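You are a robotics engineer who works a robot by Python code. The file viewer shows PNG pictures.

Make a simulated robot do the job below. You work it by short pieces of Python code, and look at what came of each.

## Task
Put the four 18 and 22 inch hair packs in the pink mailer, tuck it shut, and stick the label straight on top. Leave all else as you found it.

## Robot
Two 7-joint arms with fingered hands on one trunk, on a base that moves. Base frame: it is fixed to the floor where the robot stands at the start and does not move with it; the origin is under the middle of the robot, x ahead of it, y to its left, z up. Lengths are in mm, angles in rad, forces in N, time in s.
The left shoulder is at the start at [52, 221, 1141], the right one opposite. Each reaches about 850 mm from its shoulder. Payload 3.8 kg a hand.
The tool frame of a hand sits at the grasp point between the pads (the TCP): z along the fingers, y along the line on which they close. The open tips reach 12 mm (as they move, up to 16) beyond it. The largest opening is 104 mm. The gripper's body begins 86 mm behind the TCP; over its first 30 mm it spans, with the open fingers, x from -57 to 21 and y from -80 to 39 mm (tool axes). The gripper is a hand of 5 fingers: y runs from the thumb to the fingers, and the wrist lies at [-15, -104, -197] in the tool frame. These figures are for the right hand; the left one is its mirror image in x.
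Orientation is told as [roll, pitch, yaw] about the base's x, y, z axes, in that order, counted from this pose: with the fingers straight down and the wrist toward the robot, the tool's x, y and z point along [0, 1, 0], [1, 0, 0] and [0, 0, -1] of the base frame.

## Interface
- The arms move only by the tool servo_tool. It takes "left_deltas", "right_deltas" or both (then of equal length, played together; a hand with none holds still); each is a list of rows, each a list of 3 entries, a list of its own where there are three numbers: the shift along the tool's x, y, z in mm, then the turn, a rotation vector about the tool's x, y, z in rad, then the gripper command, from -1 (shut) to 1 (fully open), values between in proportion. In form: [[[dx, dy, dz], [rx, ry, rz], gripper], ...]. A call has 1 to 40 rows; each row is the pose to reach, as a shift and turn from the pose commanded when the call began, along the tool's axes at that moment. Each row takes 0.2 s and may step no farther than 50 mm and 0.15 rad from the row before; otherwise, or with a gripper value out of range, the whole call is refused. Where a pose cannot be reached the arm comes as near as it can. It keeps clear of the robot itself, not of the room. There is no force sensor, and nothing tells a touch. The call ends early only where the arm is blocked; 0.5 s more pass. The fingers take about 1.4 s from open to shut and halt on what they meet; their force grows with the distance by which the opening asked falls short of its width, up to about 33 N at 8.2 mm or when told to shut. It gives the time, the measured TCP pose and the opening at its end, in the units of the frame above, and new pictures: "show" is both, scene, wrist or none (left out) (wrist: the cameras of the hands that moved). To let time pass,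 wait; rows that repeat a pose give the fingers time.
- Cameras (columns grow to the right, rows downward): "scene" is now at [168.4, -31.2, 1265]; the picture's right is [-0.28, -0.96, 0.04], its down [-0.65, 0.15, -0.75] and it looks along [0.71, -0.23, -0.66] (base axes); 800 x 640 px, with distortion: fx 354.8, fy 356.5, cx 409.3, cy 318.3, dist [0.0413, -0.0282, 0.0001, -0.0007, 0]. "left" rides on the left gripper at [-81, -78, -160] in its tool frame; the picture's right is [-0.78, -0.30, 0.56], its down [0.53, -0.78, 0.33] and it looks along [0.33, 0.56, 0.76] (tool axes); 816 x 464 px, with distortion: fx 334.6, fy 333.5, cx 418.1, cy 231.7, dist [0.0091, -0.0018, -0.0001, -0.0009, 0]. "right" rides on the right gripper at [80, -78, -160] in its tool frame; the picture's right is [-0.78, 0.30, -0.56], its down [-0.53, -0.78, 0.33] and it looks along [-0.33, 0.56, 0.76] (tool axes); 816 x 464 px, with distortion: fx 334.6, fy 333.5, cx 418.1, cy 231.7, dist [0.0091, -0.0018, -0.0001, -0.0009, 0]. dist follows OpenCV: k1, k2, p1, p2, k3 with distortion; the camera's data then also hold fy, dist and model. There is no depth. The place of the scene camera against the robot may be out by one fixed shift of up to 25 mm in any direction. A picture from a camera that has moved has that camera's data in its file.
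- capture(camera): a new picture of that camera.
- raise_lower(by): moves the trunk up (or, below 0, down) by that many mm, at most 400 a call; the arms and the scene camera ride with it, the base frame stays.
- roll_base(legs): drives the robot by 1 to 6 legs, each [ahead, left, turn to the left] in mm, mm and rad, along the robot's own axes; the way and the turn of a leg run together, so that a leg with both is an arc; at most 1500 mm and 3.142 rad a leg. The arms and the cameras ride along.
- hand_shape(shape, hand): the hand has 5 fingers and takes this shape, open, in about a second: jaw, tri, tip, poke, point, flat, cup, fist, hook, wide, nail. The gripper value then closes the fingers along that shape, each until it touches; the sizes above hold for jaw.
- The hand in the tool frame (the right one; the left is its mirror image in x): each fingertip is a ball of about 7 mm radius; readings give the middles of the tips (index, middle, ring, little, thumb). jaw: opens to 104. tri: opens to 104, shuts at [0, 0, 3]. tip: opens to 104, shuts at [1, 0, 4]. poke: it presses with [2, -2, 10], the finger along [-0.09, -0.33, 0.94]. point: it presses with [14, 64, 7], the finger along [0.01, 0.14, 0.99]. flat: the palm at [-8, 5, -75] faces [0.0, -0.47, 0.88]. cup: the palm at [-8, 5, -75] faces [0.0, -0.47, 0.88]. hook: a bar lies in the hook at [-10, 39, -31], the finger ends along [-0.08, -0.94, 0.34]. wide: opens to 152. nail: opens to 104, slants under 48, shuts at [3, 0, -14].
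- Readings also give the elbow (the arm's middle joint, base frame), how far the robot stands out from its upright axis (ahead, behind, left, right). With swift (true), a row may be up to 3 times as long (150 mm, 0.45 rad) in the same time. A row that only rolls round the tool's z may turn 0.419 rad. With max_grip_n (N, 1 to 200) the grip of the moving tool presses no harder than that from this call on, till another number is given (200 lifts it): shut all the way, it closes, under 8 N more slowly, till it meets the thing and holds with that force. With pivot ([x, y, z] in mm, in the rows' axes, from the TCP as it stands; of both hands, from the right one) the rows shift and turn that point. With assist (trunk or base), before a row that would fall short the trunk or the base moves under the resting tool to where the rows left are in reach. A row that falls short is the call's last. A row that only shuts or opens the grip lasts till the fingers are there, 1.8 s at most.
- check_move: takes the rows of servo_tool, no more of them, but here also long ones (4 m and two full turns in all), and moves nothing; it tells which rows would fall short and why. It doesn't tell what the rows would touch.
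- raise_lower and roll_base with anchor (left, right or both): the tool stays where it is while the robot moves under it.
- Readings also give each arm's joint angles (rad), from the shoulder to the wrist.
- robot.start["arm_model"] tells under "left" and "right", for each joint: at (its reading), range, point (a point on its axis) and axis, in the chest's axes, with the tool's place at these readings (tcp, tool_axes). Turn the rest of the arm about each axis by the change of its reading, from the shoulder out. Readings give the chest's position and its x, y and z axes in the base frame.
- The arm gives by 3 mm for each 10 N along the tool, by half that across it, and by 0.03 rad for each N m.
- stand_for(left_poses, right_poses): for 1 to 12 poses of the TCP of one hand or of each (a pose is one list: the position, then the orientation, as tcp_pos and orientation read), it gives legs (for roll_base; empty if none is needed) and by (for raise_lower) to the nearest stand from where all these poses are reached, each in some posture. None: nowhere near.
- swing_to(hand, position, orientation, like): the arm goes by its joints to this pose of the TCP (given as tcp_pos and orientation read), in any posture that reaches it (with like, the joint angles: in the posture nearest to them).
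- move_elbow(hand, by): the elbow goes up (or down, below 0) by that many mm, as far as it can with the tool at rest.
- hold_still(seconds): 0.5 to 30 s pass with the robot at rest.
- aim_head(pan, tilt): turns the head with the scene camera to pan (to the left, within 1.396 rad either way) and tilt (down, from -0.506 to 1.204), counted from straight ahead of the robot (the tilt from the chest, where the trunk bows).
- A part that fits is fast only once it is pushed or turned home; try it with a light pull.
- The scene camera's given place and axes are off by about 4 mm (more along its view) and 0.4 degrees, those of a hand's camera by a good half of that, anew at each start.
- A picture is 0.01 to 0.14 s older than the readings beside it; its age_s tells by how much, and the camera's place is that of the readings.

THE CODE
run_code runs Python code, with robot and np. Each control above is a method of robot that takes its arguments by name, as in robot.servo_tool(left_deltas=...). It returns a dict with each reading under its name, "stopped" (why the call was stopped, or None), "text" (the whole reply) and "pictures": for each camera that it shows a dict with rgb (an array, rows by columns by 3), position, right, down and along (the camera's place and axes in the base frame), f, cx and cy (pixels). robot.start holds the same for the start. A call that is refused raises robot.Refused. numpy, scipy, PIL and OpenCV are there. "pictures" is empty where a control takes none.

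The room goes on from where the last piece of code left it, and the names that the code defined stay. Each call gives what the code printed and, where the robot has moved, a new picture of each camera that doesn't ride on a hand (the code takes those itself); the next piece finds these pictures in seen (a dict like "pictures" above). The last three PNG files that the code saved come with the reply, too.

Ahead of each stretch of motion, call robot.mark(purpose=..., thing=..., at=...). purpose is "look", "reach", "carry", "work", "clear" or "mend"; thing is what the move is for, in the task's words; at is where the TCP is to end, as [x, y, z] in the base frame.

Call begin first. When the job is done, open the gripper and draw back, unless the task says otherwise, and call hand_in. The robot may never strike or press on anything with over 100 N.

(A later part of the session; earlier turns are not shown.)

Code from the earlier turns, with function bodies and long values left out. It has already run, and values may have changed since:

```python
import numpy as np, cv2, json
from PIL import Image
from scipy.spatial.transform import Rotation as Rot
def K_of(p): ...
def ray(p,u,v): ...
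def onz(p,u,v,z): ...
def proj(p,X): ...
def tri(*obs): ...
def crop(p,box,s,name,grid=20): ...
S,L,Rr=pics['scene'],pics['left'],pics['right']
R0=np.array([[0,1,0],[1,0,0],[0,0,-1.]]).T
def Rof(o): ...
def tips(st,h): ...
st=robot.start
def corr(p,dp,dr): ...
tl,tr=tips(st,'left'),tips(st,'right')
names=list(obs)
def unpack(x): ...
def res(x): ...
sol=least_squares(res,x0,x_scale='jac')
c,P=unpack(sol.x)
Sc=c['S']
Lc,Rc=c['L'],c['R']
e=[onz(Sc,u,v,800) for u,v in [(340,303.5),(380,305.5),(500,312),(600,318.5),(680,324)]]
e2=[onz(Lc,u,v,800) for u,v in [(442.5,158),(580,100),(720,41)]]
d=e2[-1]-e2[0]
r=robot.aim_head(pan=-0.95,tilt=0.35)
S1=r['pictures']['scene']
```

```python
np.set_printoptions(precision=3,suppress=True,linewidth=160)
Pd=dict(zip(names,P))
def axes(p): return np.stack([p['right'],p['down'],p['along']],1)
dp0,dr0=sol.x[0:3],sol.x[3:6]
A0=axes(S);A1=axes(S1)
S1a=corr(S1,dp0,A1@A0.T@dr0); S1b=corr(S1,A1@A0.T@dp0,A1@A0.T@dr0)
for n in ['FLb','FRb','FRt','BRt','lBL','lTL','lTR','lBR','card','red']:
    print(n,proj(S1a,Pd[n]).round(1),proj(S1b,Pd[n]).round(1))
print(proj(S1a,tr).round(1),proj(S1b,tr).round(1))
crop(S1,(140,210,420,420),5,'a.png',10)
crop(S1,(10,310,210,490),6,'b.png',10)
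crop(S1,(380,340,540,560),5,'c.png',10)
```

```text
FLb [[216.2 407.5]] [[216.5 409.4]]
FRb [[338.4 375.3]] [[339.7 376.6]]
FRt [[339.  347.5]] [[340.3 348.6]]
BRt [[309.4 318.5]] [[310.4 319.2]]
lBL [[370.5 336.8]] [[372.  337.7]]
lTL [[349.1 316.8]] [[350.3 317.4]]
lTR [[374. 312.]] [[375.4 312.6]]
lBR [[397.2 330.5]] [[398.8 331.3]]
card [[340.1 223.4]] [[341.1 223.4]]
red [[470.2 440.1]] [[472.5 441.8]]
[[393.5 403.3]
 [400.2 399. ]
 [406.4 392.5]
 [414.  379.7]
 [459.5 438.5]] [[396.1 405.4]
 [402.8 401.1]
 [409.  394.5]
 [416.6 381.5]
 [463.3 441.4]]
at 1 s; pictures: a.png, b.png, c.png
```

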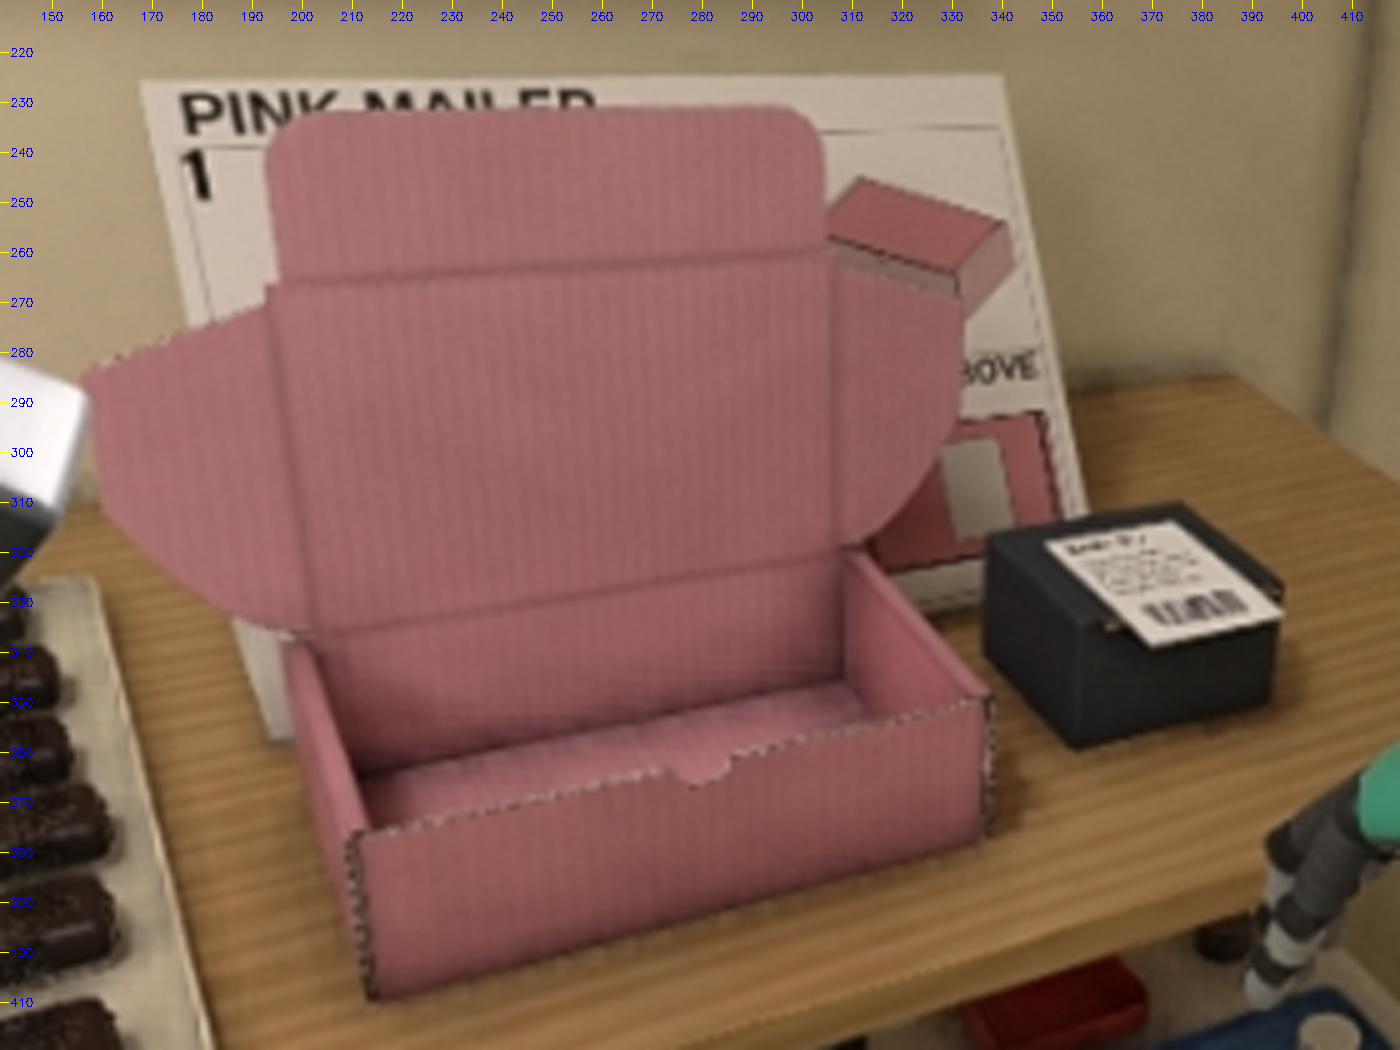

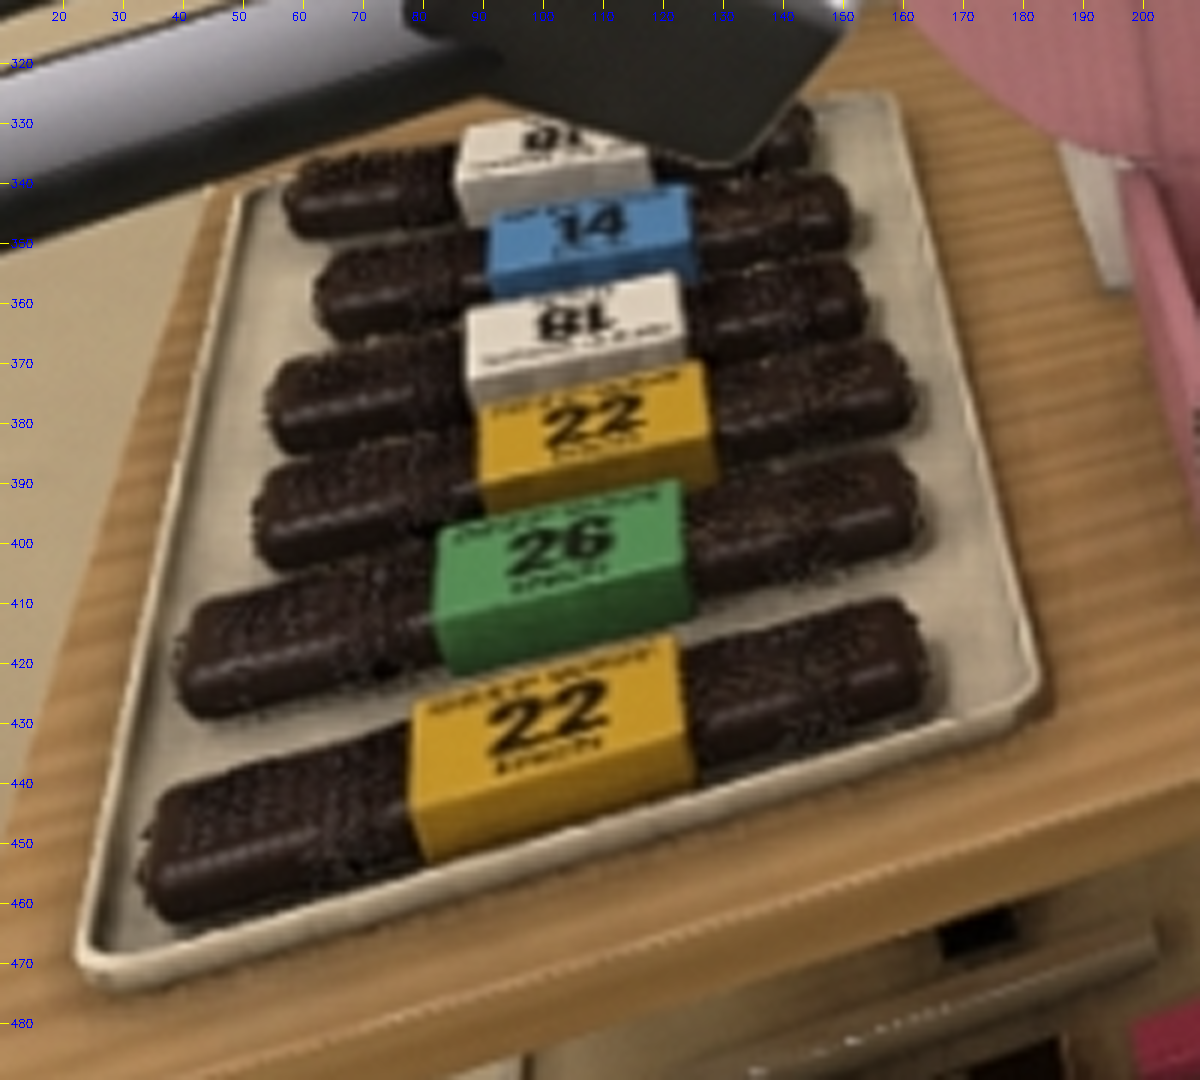

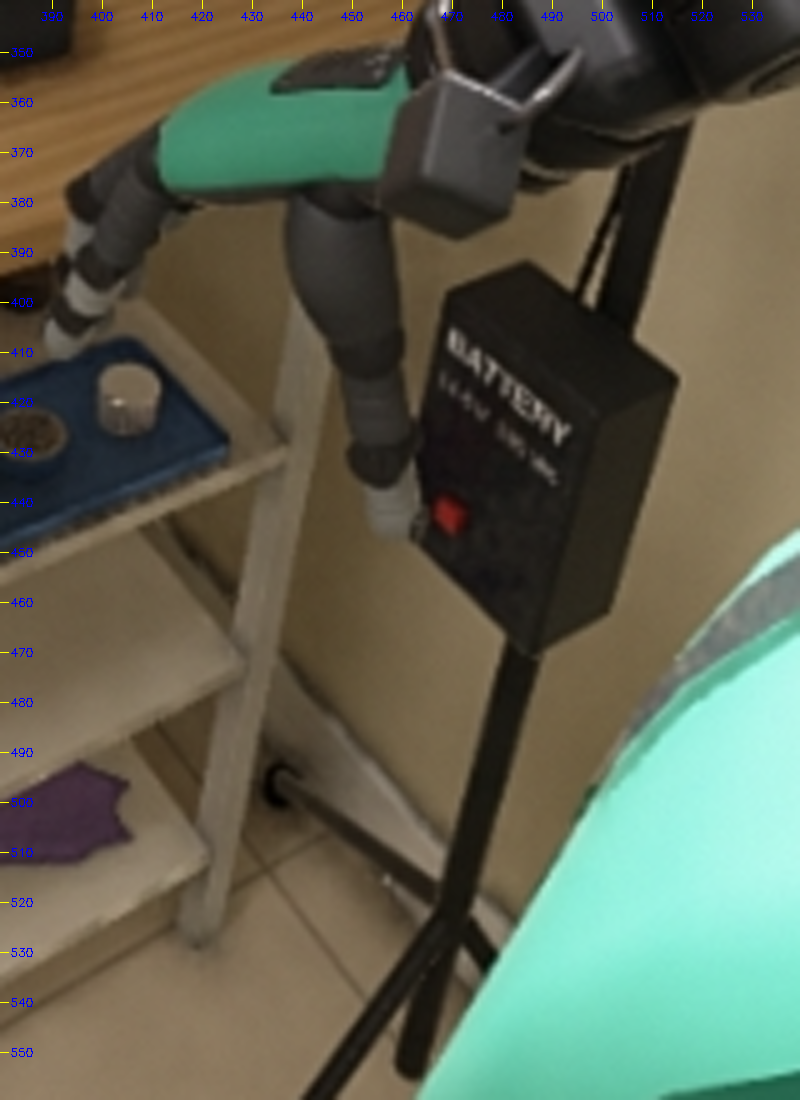

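```python
np.set_printoptions(precision=1,suppress=True,linewidth=160)
TH=-0.326
RT=Rot.from_euler('z',TH).as_matrix()   # table axes -> base
def T(X): return np.array(X,float)@RT
def B(X): return np.array(X,float)@RT.T
S1c=corr(S1a,0,A1@np.array([2.5,2,0])/355)
print(proj(S1c,Pd['FLb']))
hub=tri((Sc,692,505),(S1c,470,523),(Rc,385,423)); print('hub',hub,T(hub[0]))
hb=tri((Sc,664,527),(S1c,462,553)); print('pole bottom',hb,T(hb[0]))
pole=hb[0][:2]
for uv in [(578,127),(535,285),(510,380)]:
    o,d=ray(S1c,*uv); t=(pole-o[:2])@d[:2]/(d[:2]@d[:2]); print(uv,o+t*d,T(o+t*d))
for z in [1340,1360,1380,1400]:
    print(z,[T(onz(S1c,u,v,z)) for u,v in [(446,110),(578,124),(725,140)]])
for n in Pd: print(n,T(Pd[n]))
print('right hand',T(st['right_tcp_pos']),T(st['right_elbow']))
```

```text
[[213.2 410.5]]
hub (array([ 297.8, -787.4,  386. ]), [2.1398281956036076, 5.200113145127709, 4.7882594783850685]) [ 534.3 -650.6  386. ]
pole bottom (array([ 298.9, -812.9,  222.1]), [1.4576036258830678, 1.4576036258829692]) [ 543.5 -674.4  222.1]
(578, 127) [ 306.1 -811.1 1351.6] [ 549.7 -670.4 1351.6]
(535, 285) [ 302.4 -812.1 1069.3] [ 546.5 -672.5 1069.3]
(510, 380) [ 298.5 -813.   839. ] [ 543.1 -674.6  839. ]
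1340 [array([ 607.7, -424.7, 1340. ]), array([ 468.8, -541.2, 1340. ]), array([ 331.5, -650. , 1340. ])]
1360 [array([ 755.8, -548.3, 1360. ]), array([ 571.8, -702.6, 1360. ]), array([ 390.1, -846.6, 1360. ])]
1380 [array([ 903.9, -671.9, 1380. ]), array([ 674.9, -863.9, 1380. ]), array([  448.7, -1043.3,  1380. ])]
1400 [array([1051.9, -795.6, 1400. ]), array([  778. , -1025.3,  1400. ]), array([  507.2, -1239.9,  1400. ])]
FLb [ 773.3 -102.   798.4]
FRb [ 768.6 -348.3  800. ]
FRt [ 772.7 -348.7  870.8]
BRt [ 917.4 -337.2  878.1]
wing [ 931.5 -401.3  995.9]
tabFL [703.  175.1 794.7]
lBL [ 791.  -438.8  869.3]
lTL [ 901.  -437.1  873. ]
lTR [ 908.2 -516.2  870.8]
lBR [ 783.5 -510.1  875.6]
card [1127.4 -511.3 1062.2]
tabBR [1245.9 -770.7  804.7]
b1 [736.5  27.2 837.4]
b2 [790.8  29.8 823.4]
red [ 566.7 -610.3  659.3]
foot [ 527.9 -349.1   -4.3]
right hand [ 461.6 -346.5  915.7] [ 166.9 -368.2 1371.5]
at 1 s; pictures: none, as the robot has not moved
```

```python
AM=robot.start['arm_model']
def rotm(a,t):
    a=np.array(a,float);a/=np.linalg.norm(a)
    Kx=np.array([[0,-a[2],a[1]],[a[2],0,-a[0]],[-a[1],a[0],0]])
    return np.eye(3)+np.sin(t)*Kx+(1-np.cos(t))*Kx@Kx
def fk(h,q):
    m=AM[h]; Rm=np.eye(3); t=np.zeros(3); pts=[];axs=[]
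    for i in range(7):
        p=np.array(m['point'][i]); a=np.array(m['axis'][i])
        pts.append(Rm@p+t); axs.append(Rm@a)
        Ri=rotm(a,q[i]-m['at'][i]); ti=p-Ri@p
        t=Rm@ti+t; Rm=Rm@Ri
    return Rm@np.array(m['tcp'])+t, Rm@np.array(m['tool_axes']).T, np.array(pts),np.array(axs)
def chest(r): return np.array(r['chest position']),np.array(r['chest axes']).T
cp,cR=chest(st)
for h in ['left','right']:
    p,Rm,pts,_=fk(h,st[h+'_joint angles']); print(cp+cR@p,st[h+'_tcp_pos'],cp+cR@pts[3],st[h+'_elbow']); print((cR@Rm).round(2))
    print('pts in tool',(pts[4:]-p)@Rm)
def ik(h,pc,Rc_,q0,qpref=None,it=150,w=0.1):
    q=np.array(q0,float); rg=np.array(AM[h]['range'])
    for k in range(it):
        p,Rm,pts,axs=fk(h,q)
        e=np.r_[(pc-p)/300,Rot.from_matrix(Rc_@Rm.T).as_rotvec()]
        J=np.vstack([np.cross(axs,p-pts).T/300,axs.T])
        Jp=J.T@np.linalg.inv(J@J.T+1e-4*np.eye(6))
        dq=Jp@e
        if qpref is not None and k<it-15: dq+=(np.eye(7)-Jp@J)@(w*(qpref-q))
        n=np.abs(dq).max()
        if n>0.3: dq*=0.3/n
        q=np.clip(q+dq,rg[:,0]+0.03,rg[:,1]-0.03)
        if n<1e-4: break
    p,Rm,pts,axs=fk(h,q)
    return q,np.linalg.norm(pc-p),np.linalg.norm(Rot.from_matrix(Rc_@Rm.T).as_rotvec()),pts
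for h in ['left','right']:
    for q in [[0,0,0,0.04,0,0,0],[0,0,0,1.57,0,0,0],[0.5,0.4,0,1.57,0,0,0],[0.5,0.4,-0.5,1.57,0,0,0],[0,0,0,1.57,0,0.5,0]]:
        p,Rm,pts,_=fk(h,q); print(h,q,p,pts[3],pts[5],Rm.T.round(1).tolist())
```

```text
[ 426.9  -61.9 1023. ] [425.8, -63.0, 1020.9] [ 342.5  270.3 1132.5] [342.1, 267.2, 1131.9]
[[-0.  1.  0.]
 [ 1.  0. -0.]
 [-0.  0. -1.]]
pts in tool [[ 227.7  -70.9 -139.3]
 [  15.  -104.4 -197.2]
 [  15.   -71.3 -153.4]]
[ 328.  -475.1  916.1] [326.3, -476.1, 915.7] [  39.8 -401.2 1371.8] [40.2, -402.3, 1371.5]
[[ 0.  1. -0.]
 [ 1. -0. -0.]
 [-0. -0. -1.]]
pts in tool [[  27.9 -223.5 -380.9]
 [ -15.  -104.4 -197.3]
 [ -15.   -71.3 -153.4]]
left [0, 0, 0, 0.04, 0, 0, 0] [  26.6  206.1 -842.3] [  69.4  221.2 -291.9] [  53.1  221.2 -620.7] [[0.0, 1.0, -0.0], [0.8, -0.0, -0.6], [-0.6, -0.0, -0.8]]
left [0, 0, 0, 1.57, 0, 0, 0] [ 617.7  206.2 -357. ] [  69.4  221.2 -291.9] [ 397.3  221.3 -321.5] [[-0.0, 1.0, -0.0], [0.6, -0.0, 0.8], [0.8, -0.0, -0.6]]
left [0.5, 0.4, 0, 1.57, 0, 0, 0] [707.4 346.6 -16.6] [ 194.7  334.9 -221.6] [495.6 346.6 -88.4] [[-0.2, 0.9, 0.3], [0.2, -0.3, 0.9], [1.0, 0.2, -0.1]]
left [0.5, 0.4, -0.5, 1.57, 0, 0, 0] [ 690.4   93.1 -148. ] [ 194.2  321.9 -228.2] [ 489.2  188.7 -167.9] [[0.3, 0.8, 0.5], [0.2, -0.6, 0.8], [1.0, -0.1, -0.3]]
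left [0, 0, 0, 1.57, 0, 0.5, 0] [ 607.7  206.2 -247.1] [  69.4  221.2 -291.9] [ 397.3  221.3 -321.5] [[-0.0, 1.0, -0.0], [0.1, 0.0, 1.0], [1.0, -0.0, -0.1]]
right [0, 0, 0, 0.04, 0, 0, 0] [  26.7 -206.1 -842.2] [  69.5 -221.1 -291.7] [  53.2 -221.2 -620.6] [[-0.0, 1.0, -0.0], [0.8, -0.0, -0.6], [-0.6, -0.0, -0.8]]
right [0, 0, 0, 1.57, 0, 0, 0] [ 617.8 -206.1 -356.8] [  69.5 -221.1 -291.7] [ 397.4 -221.1 -321.4] [[-0.0, 1.0, -0.0], [0.6, 0.0, 0.8], [0.8, 0.0, -0.6]]
right [0.5, 0.4, 0, 1.57, 0, 0, 0] [ 707.5 -346.3  -16.3] [ 194.7 -334.8 -221.4] [ 495.6 -346.4  -88.2] [[0.2, 0.9, -0.3], [0.2, 0.3, 0.9], [1.0, -0.2, -0.1]]
right [0.5, 0.4, -0.5, 1.57, 0, 0, 0] [ 690.5  -92.8 -147.8] [ 194.2 -321.7 -228. ] [ 489.2 -188.5 -167.8] [[-0.3, 0.8, -0.5], [0.2, 0.6, 0.8], [1.0, 0.1, -0.3]]
right [0, 0, 0, 1.57, 0, 0.5, 0] [ 607.8 -206.  -246.8] [  69.5 -221.1 -291.7] [ 397.4 -221.1 -321.4] [[-0.0, 1.0, -0.0], [0.1, 0.0, 1.0], [1.0, 0.0, -0.1]]
at 1 s; pictures: none, as the robot has not moved
```

```python
def Rz(a): return Rot.from_euler('z',a).as_matrix()
def Ry(a): return Rot.from_euler('y',a).as_matrix()
def Rx(a): return Rot.from_euler('x',a).as_matrix()
D=np.pi/180
def chestT(u0,v0,psi,dz=0,pitch=0.147):
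    return np.array([u0,v0,0])+Rz(psi)@np.array([13.8,0,1146.8+dz]), Rz(psi)@Ry(pitch)
qpref=np.array([0.6,0.6,-0.5,1.6,0,0,0])
flip=Rz(np.pi)
keys={
'pack near':('left',[752,55,822],R0),
'pack far':('left',[1087,60,822],R0),
'pack far t':('left',[1087,60,822],Ry(-12*D)@R0),
'box back':('left',[885,-225,825],Ry(-12*D)@R0),
'box above':('left',[825,-225,930],R0),
'wingL':('left',[920,-70,950],Rz(-45*D)@Ry(-70*D)@R0@Rz(-90*D)),
'wingR':('right',[920,-380,950],Rz(45*D)@Ry(-70*D)@R0@Rz(90*D)),
'flapR':('right',[780,-225,930],Ry(-60*D)@R0),
'label':('right',[797,-477,873],Ry(-85*D)@R0@flip),
'label2':('right',[797,-477,873],Ry(-55*D)@R0),
'stick':('right',[797,-225,910],Ry(-70*D)@R0@flip),
}
for stand in [(290,-120,0,0),(400,0,0,0),(380,-20,-0.2,0),(340,-30,-0.15,0)]:
    print('stand',stand)
    cp_,cR_=chestT(*stand)
    for n,(h,p,Rm) in keys.items():
        best=None
        for q7 in [0,2.5,-2.5]:
            q0=qpref.copy(); q0[6]=q7; pr=q0.copy()
            q,ep,er,pts=ik(h,cR_.T@(np.array(p)-cp_),cR_.T@Rm,q0,pr)
            sc=ep+100*er+np.abs(q-qpref).sum()
            if best is None or sc<best[0]: best=(sc,q,ep,er,pts)
        _,q,ep,er,pts=best
        print('  ',n,np.round(q,2).tolist(),round(ep,1),round(er,2),'elbow',cp_+cR_@pts[3])
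```

```text
stand (290, -120, 0, 0)
   pack near [0.25, 0.52, -0.34, 2.22, 0.23, -1.52, 0.56] 0.0 0.0 elbow [397.  237.5 886.8]
   pack far [1.35, 0.03, -0.46, 0.36, 0.31, -0.9, 0.16] 31.9 0.03 elbow [ 625.4   97.5 1060.7]
   pack far t [1.28, 0.04, -0.37, 0.4, 0.21, -0.66, 0.18] 0.0 0.0 elbow [ 619.2  100.8 1041.4]
   box back [0.65, -0.32, -0.61, 1.32, -0.49, -1.23, 0.69] 0.0 0.0 elbow [495.4  -7.5 915. ]
   box above [0.8, -0.37, -0.61, 1.53, -0.31, -1.74, 0.59] 0.1 0.0 elbow [523.4 -20.5 944. ]
   wingL [0.63, 0.47, -0.72, 1.91, -0.21, -0.96, 2.24] 0.0 0.0 elbow [488.  215.  912.7]
   wingR [0.51, 1.09, -0.55, 1.92, 0.14, -0.53, 2.38] 0.0 0.0 elbow [ 419.2 -592.4 1010.3]
   flapR [-0.37, -0.3, -0.26, 2.29, -0.29, -0.12, -0.11] 0.0 0.0 elbow [ 231.8 -247.2  886.4]
   label [0.31, 1.61, -0.68, 2.23, 0.36, -0.66, -1.83] 0.0 0.0 elbow [ 367.3 -633.5 1136.8]
   label2 [-0.35, 0.47, 0.27, 2.08, 0.27, -0.04, 0.27] 0.0 0.0 elbow [ 246.4 -480.4  901.8]
   stick [0.63, 0.44, -0.7, 2.19, 0.27, -1.82, -2.3] 0.0 0.0 elbow [ 489.8 -447.3  910.4]
stand (400, 0, 0, 0)
   pack near [-0.07, 0.09, -0.63, 2.42, -0.41, -1.64, 0.47] 0.0 0.0 elbow [413.9 228.8 850.4]
   pack far [0.97, -0.02, -0.47, 1.08, 0.07, -1.24, 0.44] 0.0 0.0 elbow [684.6 202.4 961.6]
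   pack far t [0.8, 0.0, -0.45, 1.28, -0.1, -1.1, 0.49] 0.0 0.0 elbow [651.  208.8 924.7]
   box back [1.01, -0.3, -1.33, 1.24, -0.06, -1.53, 1.35] 0.0 0.0 elbow [663.6 108.7 970.3]
   box above [1.3, -0.3, -1.29, 1.43, 0.42, -1.84, 1.4] 0.0 0.0 elbow [ 702.9  106.4 1038.1]
   wingL [0.43, 0.16, -0.89, 2.05, -0.61, -1.2, 2.21] 0.0 0.0 elbow [552.5 244.3 865.9]
   wingR [-0.05, 0.36, 0.56, 2.08, 0.99, -0.86, 0.87] 0.0 0.0 elbow [ 426.3 -339.1  873.9]
   flapR [-0.88, 0.75, 0.01, 2.48, -1.56, -0.67, 1.93] 58.3 0.11 elbow [ 286.2 -420.9 1005.9]
   label [0.48, 2.11, -1.23, 2.25, -0.83, -0.29, -0.59] 0.0 0.0 elbow [ 421.8 -485.9 1263.7]
   label2 [-0.85, 0.61, 0.66, 2.01, 0.22, 0.35, 0.66] 0.0 0.0 elbow [ 273.5 -402.3  996.4]
   stick [-0.17, -0.21, -0.05, 2.48, -0.17, -1.8, 2.97] 87.0 0.22 elbow [ 393.6 -159.9  860.4]
stand (380, -20, -0.2, 0)
   pack near [-0.2, 0.15, -0.37, 2.48, -0.34, -1.61, 0.49] 25.7 0.07 elbow [410.2 233.6 859.1]
   pack far [0.86, 0.26, -0.36, 1.28, 0.16, -1.3, 0.46] 0.0 0.0 elbow [691.5 208.5 943.1]
   pack far t [0.69, 0.25, -0.31, 1.45, -0.01, -1.14, 0.51] 0.0 0.0 elbow [657.  214.5 911.8]
   box back [0.48, -0.37, -0.68, 1.48, -0.73, -1.41, 0.85] 0.1 0.0 elbow [557.   43.9 897.6]
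   box above [1.3, -0.0, -1.24, 1.64, 0.47, -1.91, 1.47] 0.0 0.0 elbow [ 736.   104.8 1032.1]
   wingL [0.34, 0.36, -0.7, 2.2, -0.57, -1.24, 2.26] 0.0 0.0 elbow [566.6 255.1 870.6]
   wingR [0.58, 1.26, -0.7, 1.94, 0.24, -0.28, 2.39] 0.0 0.0 elbow [ 397.7 -527.2 1054. ]
   flapR [-0.51, 0.11, -0.18, 2.46, -0.06, -0.1, 0.03] 0.0 0.0 elbow [ 230.7 -241.9  893.6]
   label [0.46, 1.73, -0.88, 2.18, 0.46, -0.35, -2.02] 0.0 0.0 elbow [ 340.7 -535.4 1169.7]
   label2 [-0.47, 0.81, 0.28, 1.98, 0.33, 0.19, 0.49] 0.0 0.0 elbow [ 256.5 -441.3  964.8]
   stick [0.57, 0.74, -0.72, 2.44, 0.49, -1.69, -2.28] 0.0 0.0 elbow [ 464.4 -449.4  942.7]
stand (340, -30, -0.15, 0)
   pack near [-0.01, 0.2, -0.35, 2.42, -0.2, -1.64, 0.5] 0.0 0.0 elbow [414.8 232.3 852.4]
   pack far [1.05, 0.16, -0.38, 0.94, 0.17, -1.16, 0.39] 0.0 0.0 elbow [672.6 179.4 982.5]
   pack far t [0.87, 0.19, -0.36, 1.17, 0.03, -1.03, 0.47] 0.0 0.0 elbow [641.  193.5 942.2]
   box back [0.6, -0.37, -0.66, 1.34, -0.64, -1.35, 0.85] 0.2 0.0 elbow [543.   38.7 912.7]
   box above [1.31, -0.03, -1.21, 1.52, 0.46, -1.82, 1.36] 0.0 0.0 elbow [ 688.9  104.8 1036.1]
   wingL [0.46, 0.36, -0.71, 2.07, -0.47, -1.17, 2.26] 0.0 0.0 elbow [545.6 248.1 881.9]
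   wingR [0.3, 0.4, 0.13, 1.85, 0.78, -0.78, 1.02] 0.0 0.0 elbow [ 411.5 -381.7  881. ]
   flapR [-0.4, 0.04, -0.18, 2.39, -0.11, -0.16, 0.04] 0.0 0.0 elbow [ 233.5 -244.1  876.5]
   label [0.42, 1.66, -0.79, 2.12, 0.54, -0.41, -2.09] 0.0 0.0 elbow [ 334.1 -548.6 1152.5]
   label2 [-0.38, 0.77, 0.25, 1.94, 0.35, 0.14, 0.44] 0.0 0.0 elbow [ 252.5 -452.1  950.5]
   stick [0.62, 0.69, -0.71, 2.34, 0.49, -1.69, -2.3] 0.0 0.0 elbow [ 460.5 -445.   940.3]
at 1 s; pictures: none, as the robot has not moved
```

```python
from scipy.spatial.transform import Slerp
cur=dict(r)
log=[]
def upd(r):
    global cur
    cur={**cur,**r}
    if r.get('stopped'): print('STOPPED:',r['stopped'])
    return r
def poseT(h,r=None):
    r=r or cur
    return T(r[h+'_tcp_pos']), RT.T@Rof(r[h+'_orientation'])
def ori(RmT): return Rot.from_matrix(RT@RmT@R0.T).as_euler('xyz').tolist()
def gcmd(w): return float(np.clip(w/52-1,-1,1))
grip={'left':1.0,'right':1.0}
def rows_from(h,poses,ref=None):
    p0,Rm0=ref or poseT(h)
    return [[(Rm0.T@(np.array(p)-p0)).tolist(),Rot.from_matrix(Rm0.T@Rm).as_rotvec().tolist(),float(g)] for p,Rm,g in poses]
def path(h,wps,start=None,smooth=0.8,ease=True,wmax=0.13):
    # wps: (pos,R,grip,mm per row); corners are rounded over about `smooth` rows
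    p0,Rm0=start[:2] if start else poseT(h); g0=start[2] if start else grip[h]
    Ps=[np.array(p0,float)];Rs=[Rm0];Gs=[g0];ts=[0.]
    for p,Rm,g,v in wps:
        p=Ps[-1] if p is None else np.array(p,float); Rm=Rs[-1] if Rm is None else Rm; g=Gs[-1] if g is None else g
        dt=max(np.linalg.norm(p-Ps[-1])/v,np.linalg.norm(Rot.from_matrix(Rs[-1].T@Rm).as_rotvec())/wmax,0.3)
        Ps.append(p);Rs.append(Rm);Gs.append(g);ts.append(ts[-1]+dt)
    ts=np.array(ts);Ps=np.array(Ps); sl=Slerp(ts,Rot.from_matrix(np.array(Rs)))
    tot=ts[-1]+2*smooth; n=int(np.ceil(tot)); out=[]
    for k in range(1,n+1):
        t=k*tot/n-smooth
        tt=np.clip(t+np.linspace(-smooth,smooth,11),0,ts[-1])
        p=np.array([np.interp(tt,ts,Ps[:,i]).mean() for i in range(3)])
        out.append((p,sl(tt).mean().as_matrix(),float(np.interp(tt,ts,Gs).mean())))
    return out
def play(left=None,right=None,show='none',check=False,**kw):
    n=max(len(x) for x in (left,right) if x); a={}
    for h,x in (('left',left),('right',right)):
        if x: a[h+'_deltas']=rows_from(h,list(x)+[x[-1]]*(n-len(x)))
    if check: return robot.check_move(**a)['text']
    r=upd(robot.servo_tool(show=show,**a,**kw))
    for h,x in (('left',left),('right',right)):
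        if x:
            grip[h]=x[-1][2]; p,Rm=poseT(h)
            print(h,n,'rows; at',p,'err',p-x[-1][0],'rot err',round(np.linalg.norm(Rot.from_matrix(Rm.T@x[-1][1]).as_rotvec()),3),'open',r[h+'_opening'],'elbow',T(r[h+'_elbow']),'q',r[h+'_joint angles'])
    return r
def mark(purpose,thing,pT): robot.mark(purpose=purpose,thing=thing,at=B(pT).round(1).tolist())
RhR=np.array([[0,0,1],[0,-1,0],[1,0,0.]]).T
RhL=np.array([[0,0,-1],[0,1,0],[1,0,0.]]).T
STAND=(315,-40,-0.1)
def pre(p,Rm):  # pose that ends at (p,Rm) after the drive, in table axes now
    A=Rz(STAND[2]).T
    return T(A@(np.array(p)-[STAND[0],STAND[1],0])), RT.T@A@Rm
pL,RL=pre([745,58,960],R0)
pR,RR=pre([680,-425,1010],Ry(20*D)@Rz(50*D)@RhR)
print(B(pL),ori(RL),B(pR),ori(RR))
for pr in [qpref,np.array([0,0.6,0,2,0,0,1.2]),np.array([0,0.6,0.3,2,1,0,0.5])]:
    q,ep,er,pts=ik('right',cR.T@(B(pR)-cp),cR.T@RT@RR,pr,pr); print(q.round(2).tolist(),ep,er,cp+cR@pts[3])
pl=path('left',[(pL,RL,gcmd(54),42)])
print(play(left=pl,check=True))
```

```text
[418.1 140.4 960. ] [0.0, 0.0, 0.10000000000000003] [ 401.6 -346.6 1010. ] [1.3409743787312753, 0.26509674026633023, -0.6289070464292544]
[-0.19, 0.26, 0.9, 2.37, 1.35, -1.28, 1.04] 0.011649744351366054 1.6486163857606626e-05 [ -20.5 -317.5  874.3]
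[-0.41, 0.43, 0.9, 2.37, 1.46, -1.04, 1.08] 0.010200745665525103 2.0700516006387147e-05 [ -66.3 -361.8  913.6]
[-0.54, 0.52, 0.92, 2.37, 1.53, -0.91, 1.1] 0.006118001912731233 1.4649564968504729e-05 [ -86.2 -384.8  942.2]
every row is in reach
left fingertips at the last pose, as now bent (base frame): [[476.0, 141.0, 959.0], [476.0, 158.0, 958.0], [475.0, 175.0, 962.0], [470.0, 189.0, 981.0], [359.0, 135.0, 960.0]]
at 1 s; pictures: scene
```

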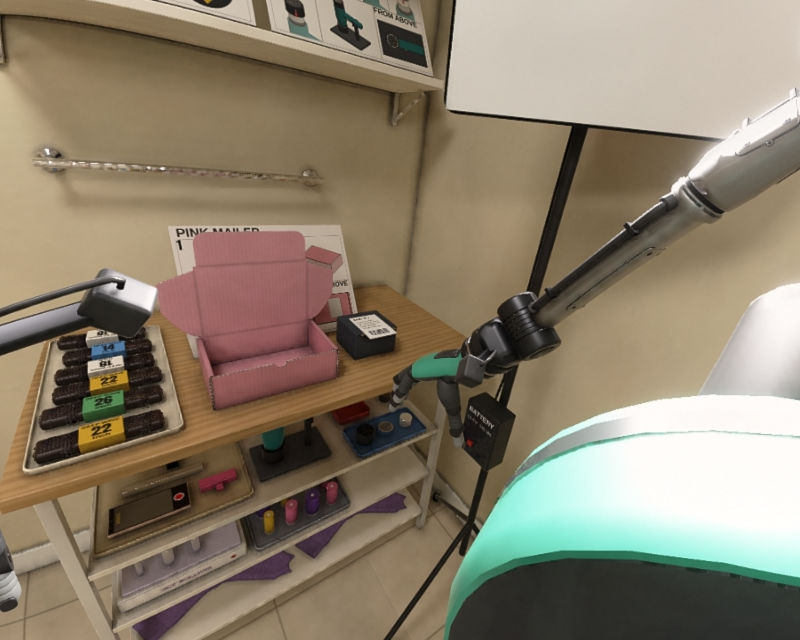

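```python
pr=np.array([0.3,1.0,-0.4,2.3,0.5,-0.6,2.1])
q,ep,er,pts=ik('right',cR.T@(B(pR)-cp),cR.T@RT@RR,pr,pr); print(q.round(2).tolist(),ep,er,cp+cR@pts[3])
mark('reach','the first 22 inch hair pack',[745,58,960])
play(left=pl)
mark('reach','the pink mailer',[680,-425,1010])
r=upd(robot.swing_to(hand='right',position=B(pR).tolist(),orientation=ori(RR),like=q.tolist()))
print(r['text'])
```

```text
[-0.35, 0.38, 0.89, 2.37, 1.43, -1.11, 1.08] 0.011777713545042555 2.3812581459530503e-05 [ -54.8 -349.8  901. ]
left 7 rows; at [349.8 267.6 960.4] err [-1.3  0.7  0.4] rot err 0.004 open 52.8 elbow [  64.5  507.4 1128.3] q [1.611, 1.058, -1.401, 2.443, -2.192, 1.588, -1.693]
time: 7.3
left_tcp_pos: [418.2, 141.3, 959.6]
left_orientation: [-0.002, -0.003, 0.101]
left_opening: 53.9
left_shape: jaw
left_fingertips: [[-5.8, 34.3, 4.4], [11.1, 34.8, 3.6], [27.2, 35.7, -0.3], [42.6, 35.5, -12.0], [0.0, -35.5, 2.7]]
left_joint angles: [1.614, 1.058, -1.405, 2.44, -2.19, 1.585, -1.695]
left_elbow: [220.5, 462.8, 1130.6]
right_tcp_pos: [401.9, -346.1, 1009.8]
right_orientation: [1.344, 0.263, -0.629]
right_opening: 103.7
right_shape: jaw
right_fingertips: [[5.9, 59.0, 2.9], [-11.5, 58.6, 4.0], [-27.9, 58.6, -0.2], [-43.3, 56.8, -19.2], [0.0, -59.0, 2.4]]
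right_joint angles: [-1.077, 0.794, 1.105, 2.375, 1.852, -0.445, 1.011]
right_elbow: [-116.7, -448.4, 1068.6]
trunk travel left (down, up): [-220.0, 237.0]
robot x, y, heading: [-0.2, -0.8, -0.001]
stands out: [484.0, 316.0, 520.0, 510.0]
chest position: [13.8, 0.9, 1147.0]
chest axes: [[0.9891, 0.0, -0.1472], [0.0, 1.0, 0.0001], [0.1472, -0.0001, 0.9891]]
head pan, tilt: [-0.948, 0.351]
at 7 s; pictures: scene
```

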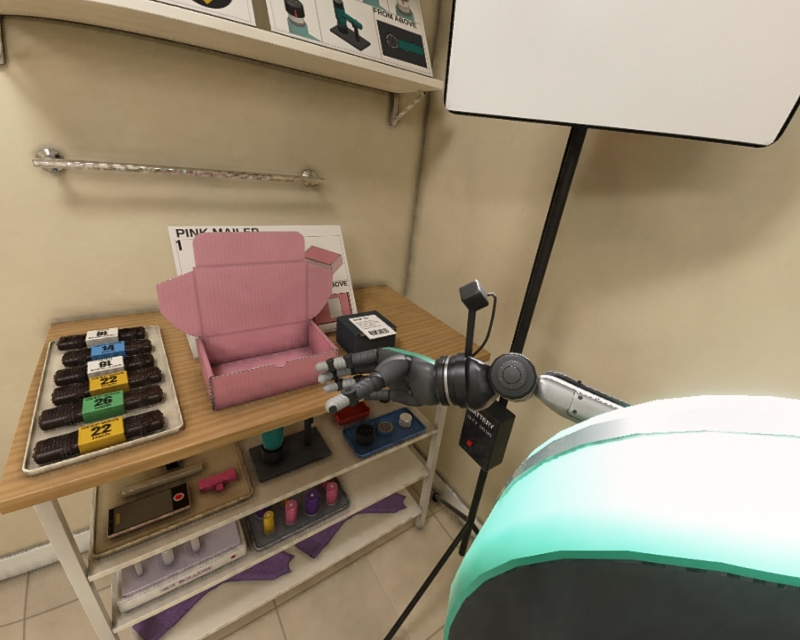

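```python
pics2={c:robot.capture(camera=c)['pictures'][c] for c in ['scene','right']}
mark('reach','the hair packs and the pink mailer',[745,58,960])
r=upd(robot.roll_base(legs=[[308,-74,-0.426]]))
print(r['text'])
r=upd(robot.aim_head(pan=-0.15,tilt=0.68))
print(T([*r['robot x, y, heading'][:2],0]),r['robot x, y, heading'][2]-TH,poseT('left'),poseT('right'))
def cap(*cs):
    return {c:robot.capture(camera=c)['pictures'][c] for c in cs or ['scene','left','right']}
pics3=cap()
for c_ in ['left','right']: Image.fromarray(pics3[c_]['rgb']).save(c_+'.png')
```

```text
time: 10.6
left_tcp_pos: [724.6, -182.9, 961.3]
left_orientation: [-0.001, 0.0, -0.333]
left_opening: 53.9
left_shape: jaw
left_fingertips: [[-5.8, 34.3, 4.4], [11.1, 34.8, 3.6], [27.2, 35.7, -0.3], [42.6, 35.5, -12.0], [0.0, -35.5, 2.7]]
left_joint angles: [1.614, 1.058, -1.405, 2.44, -2.19, 1.585, -1.695]
left_elbow: [680.8, 187.4, 1128.6]
right_tcp_pos: [506.5, -621.2, 1008.6]
right_orientation: [1.345, 0.263, -1.061]
right_opening: 103.7
right_shape: jaw
right_fingertips: [[5.9, 59.0, 2.9], [-11.5, 58.6, 4.0], [-27.9, 58.6, -0.2], [-43.3, 56.8, -19.2], [0.0, -59.0, 2.4]]
right_joint angles: [-1.077, 0.794, 1.105, 2.374, 1.854, -0.445, 1.009]
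right_elbow: [-9.4, -494.6, 1066.2]
trunk travel left (down, up): [-220.0, 237.0]
robot x, y, heading: [287.1, -139.0, -0.432]
stands out: [485.0, 341.0, 520.0, 511.0]
chest position: [298.8, -142.0, 1146.6]
chest axes: [[0.8977, -0.4151, -0.1476], [0.4197, 0.9077, 0.0002], [0.1339, -0.0621, 0.989]]
head pan, tilt: [-0.948, 0.351]
[316.3 -39.7   0. ] -0.10599999999999998 (array([744.4,  59. , 961.6]), array([[ 0.,  1.,  0.],
       [ 1., -0., -0.],
       [-0.,  0., -1.]])) (array([ 678.2, -426.1, 1009. ]), array([[ 0.3,  0.7,  0.6],
       [-0. , -0.6,  0.8],
       [ 0.9, -0.3, -0.2]]))
at 12 s; pictures: scene, left.png, right.png
```

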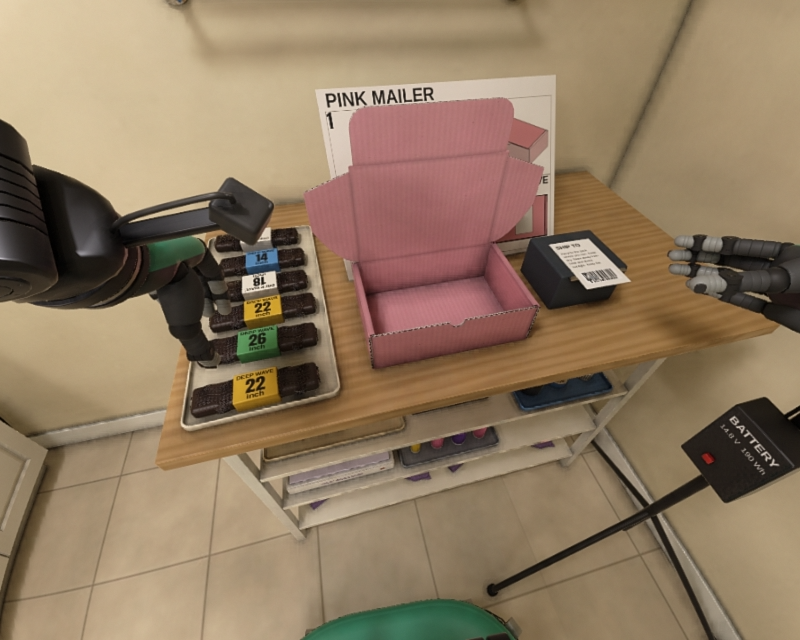

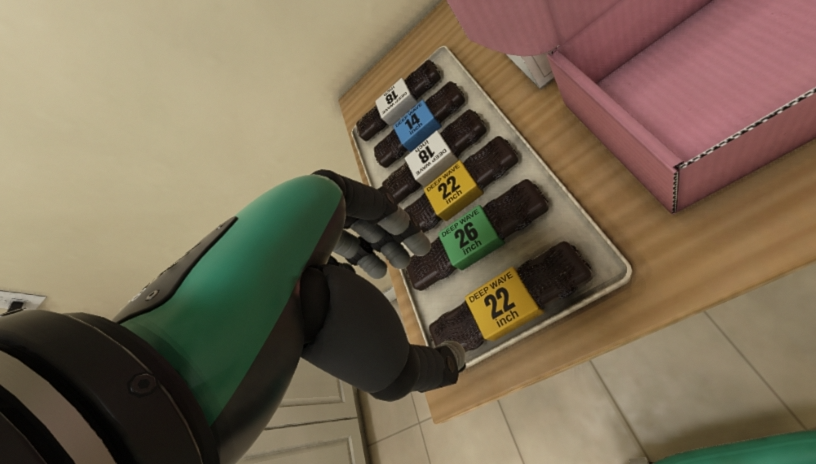

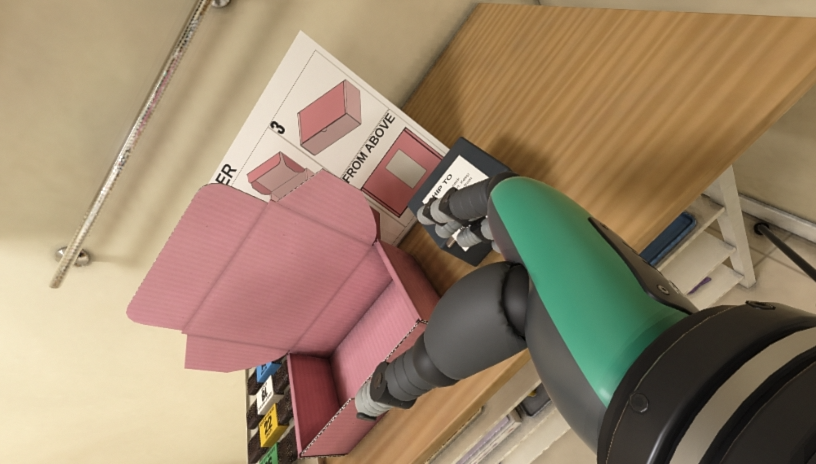

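```python
crop(pics3['left'],(340,30,650,380),4,'a.png',10)
crop(pics3['scene'],(170,215,360,440),6,'b.png',10)
crop(pics3['scene'],(295,85,645,375),4,'c.png',10)
```

```text
at 12 s; pictures: a.png, b.png, c.png
```

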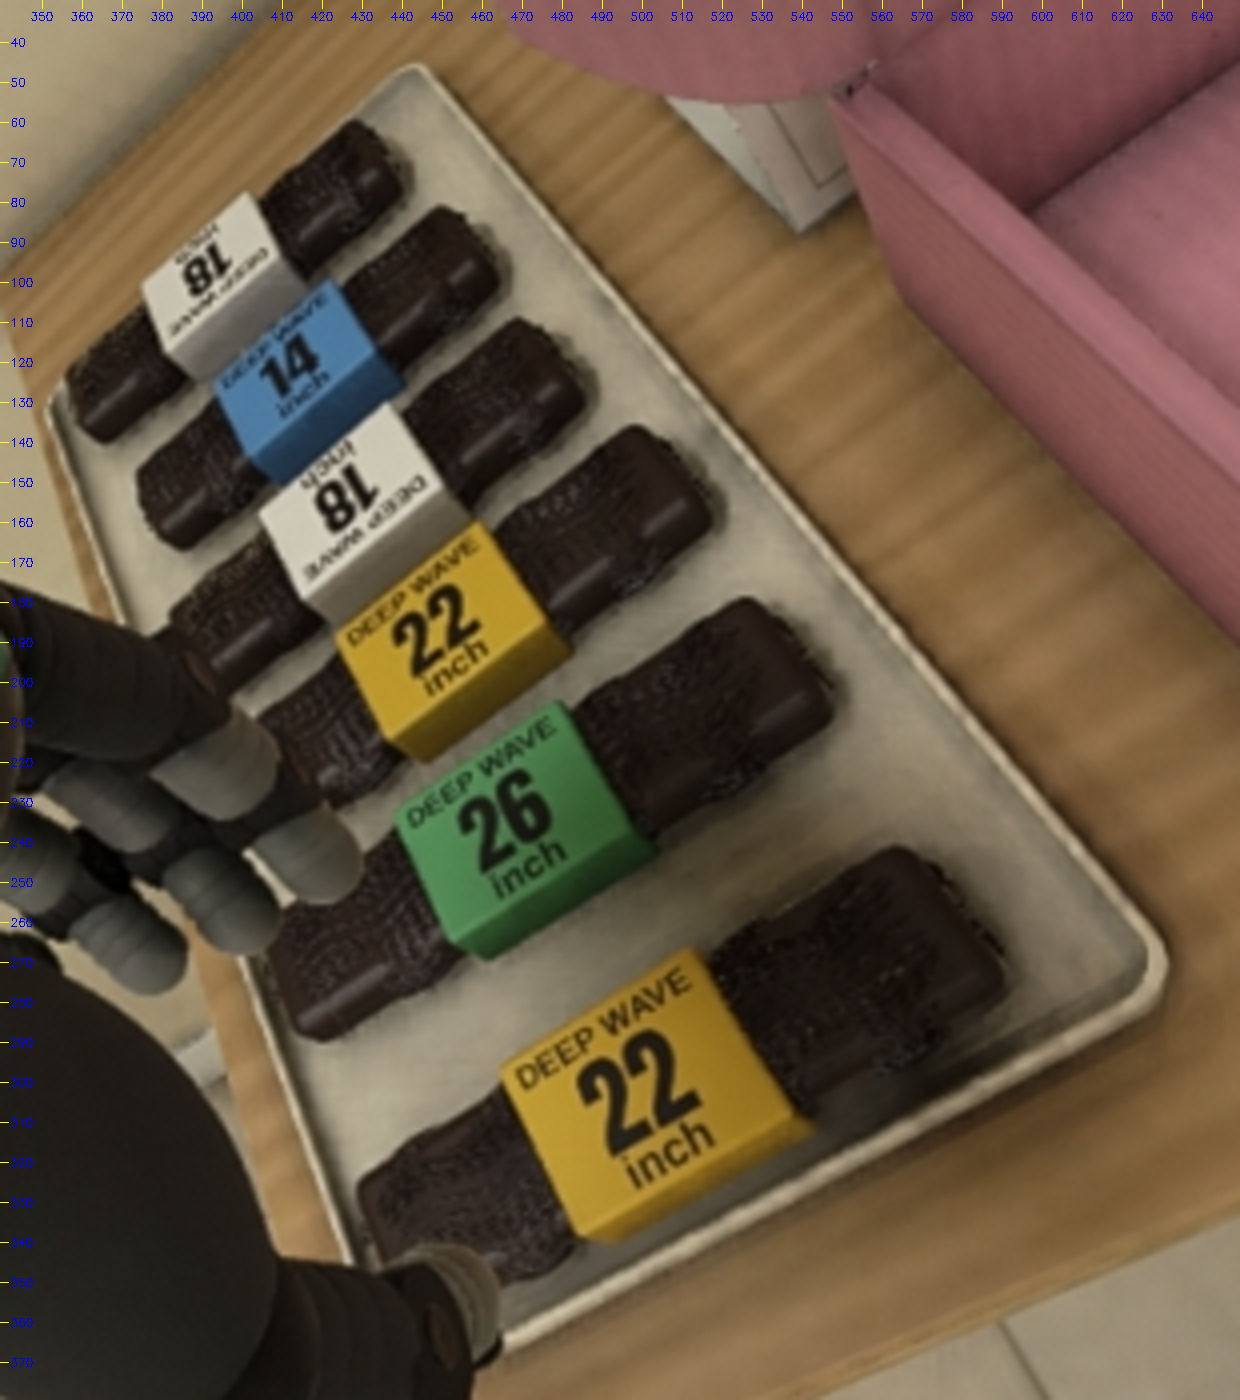

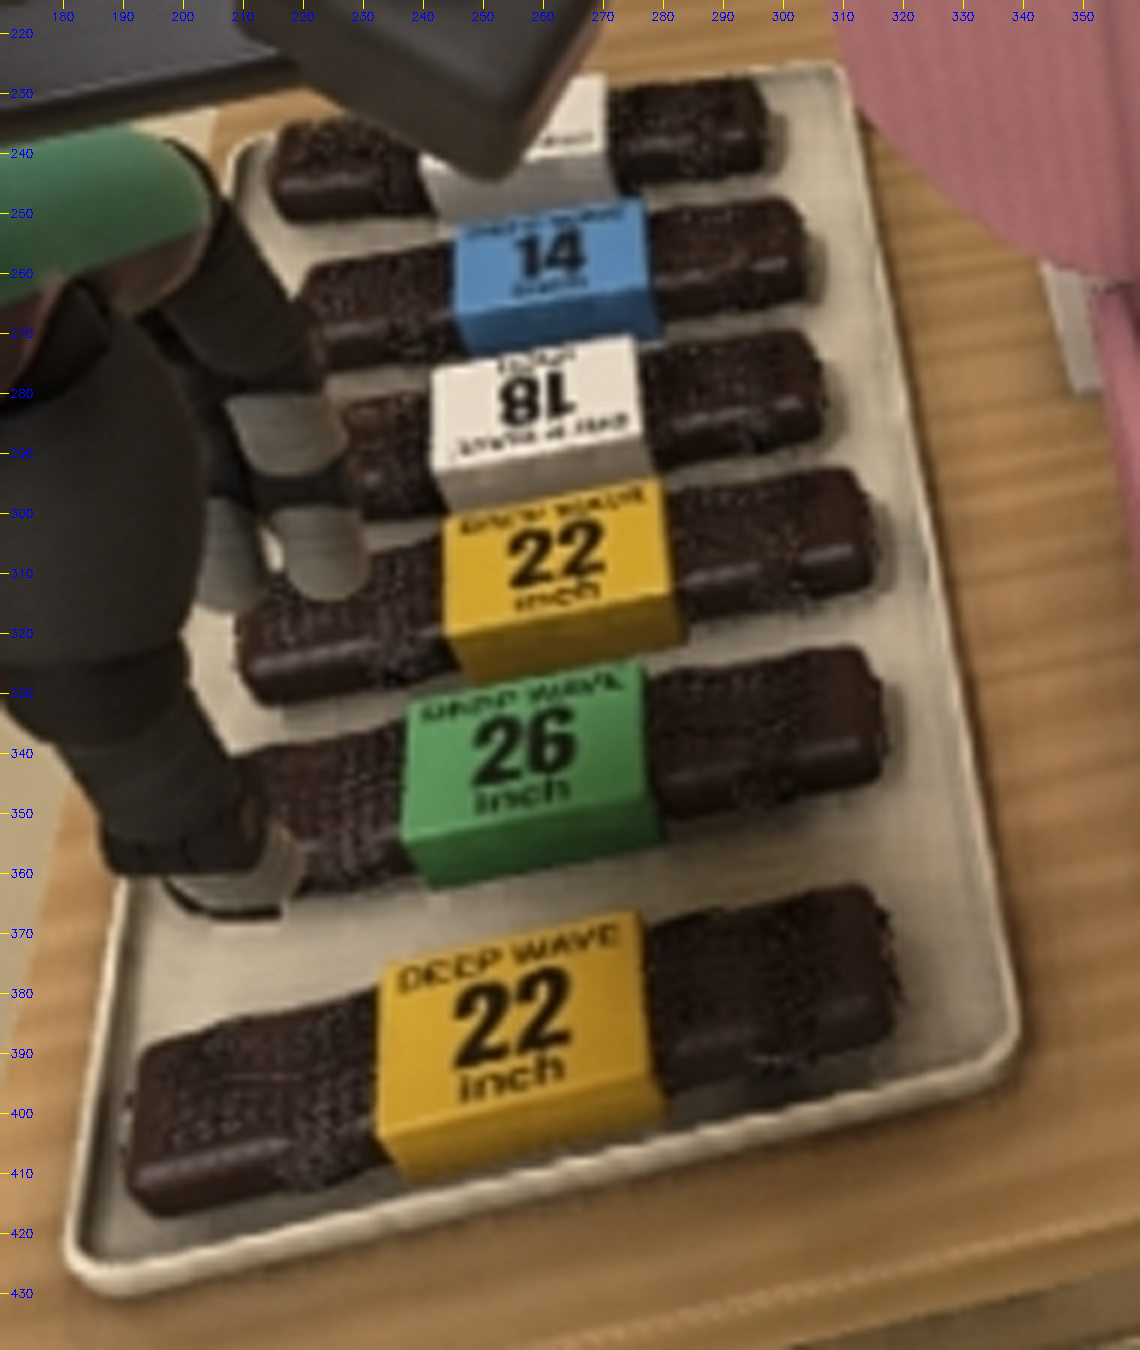

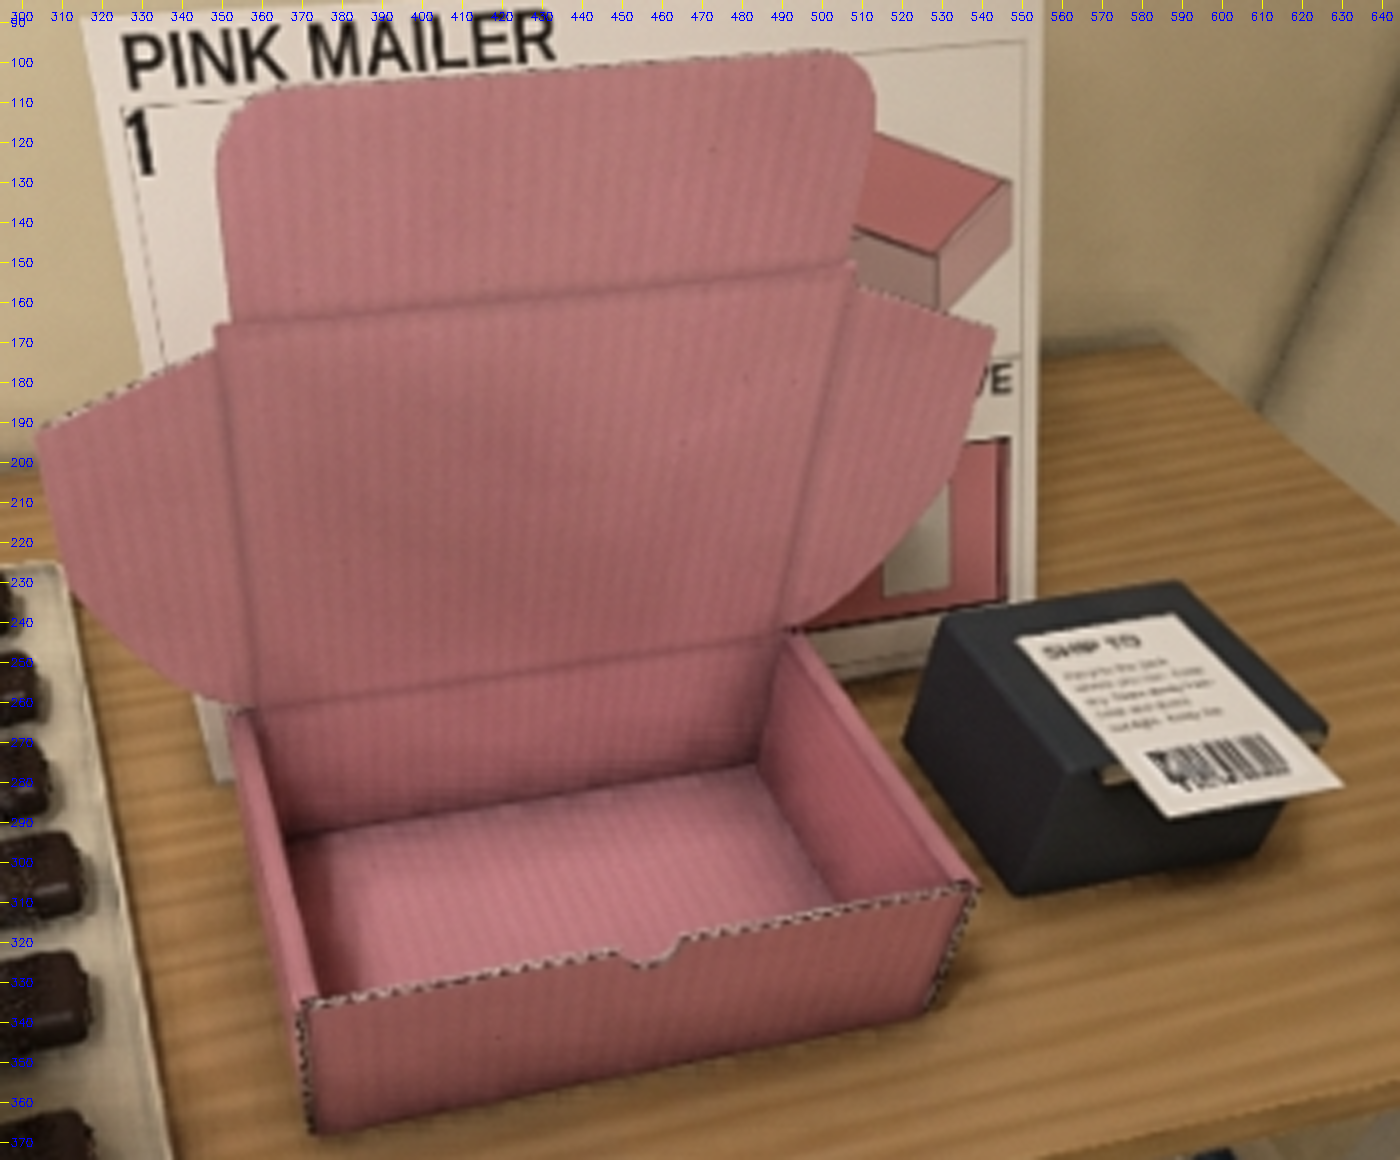

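```python
crop(pics3['right'],(110,150,450,464),4,'d.png',10)
crop(pics3['left'],(440,0,816,230),4,'e.png',10)
# rectify the card
src=pics3['right']
im=cv2.resize(src['rgb'][20:260,200:470],None,fx=4,fy=4,interpolation=cv2.INTER_CUBIC)
Image.fromarray(im).rotate(-58,expand=True,resample=Image.BICUBIC).save('f.png')
```

```text
at 12 s; pictures: d.png, e.png, f.png
```

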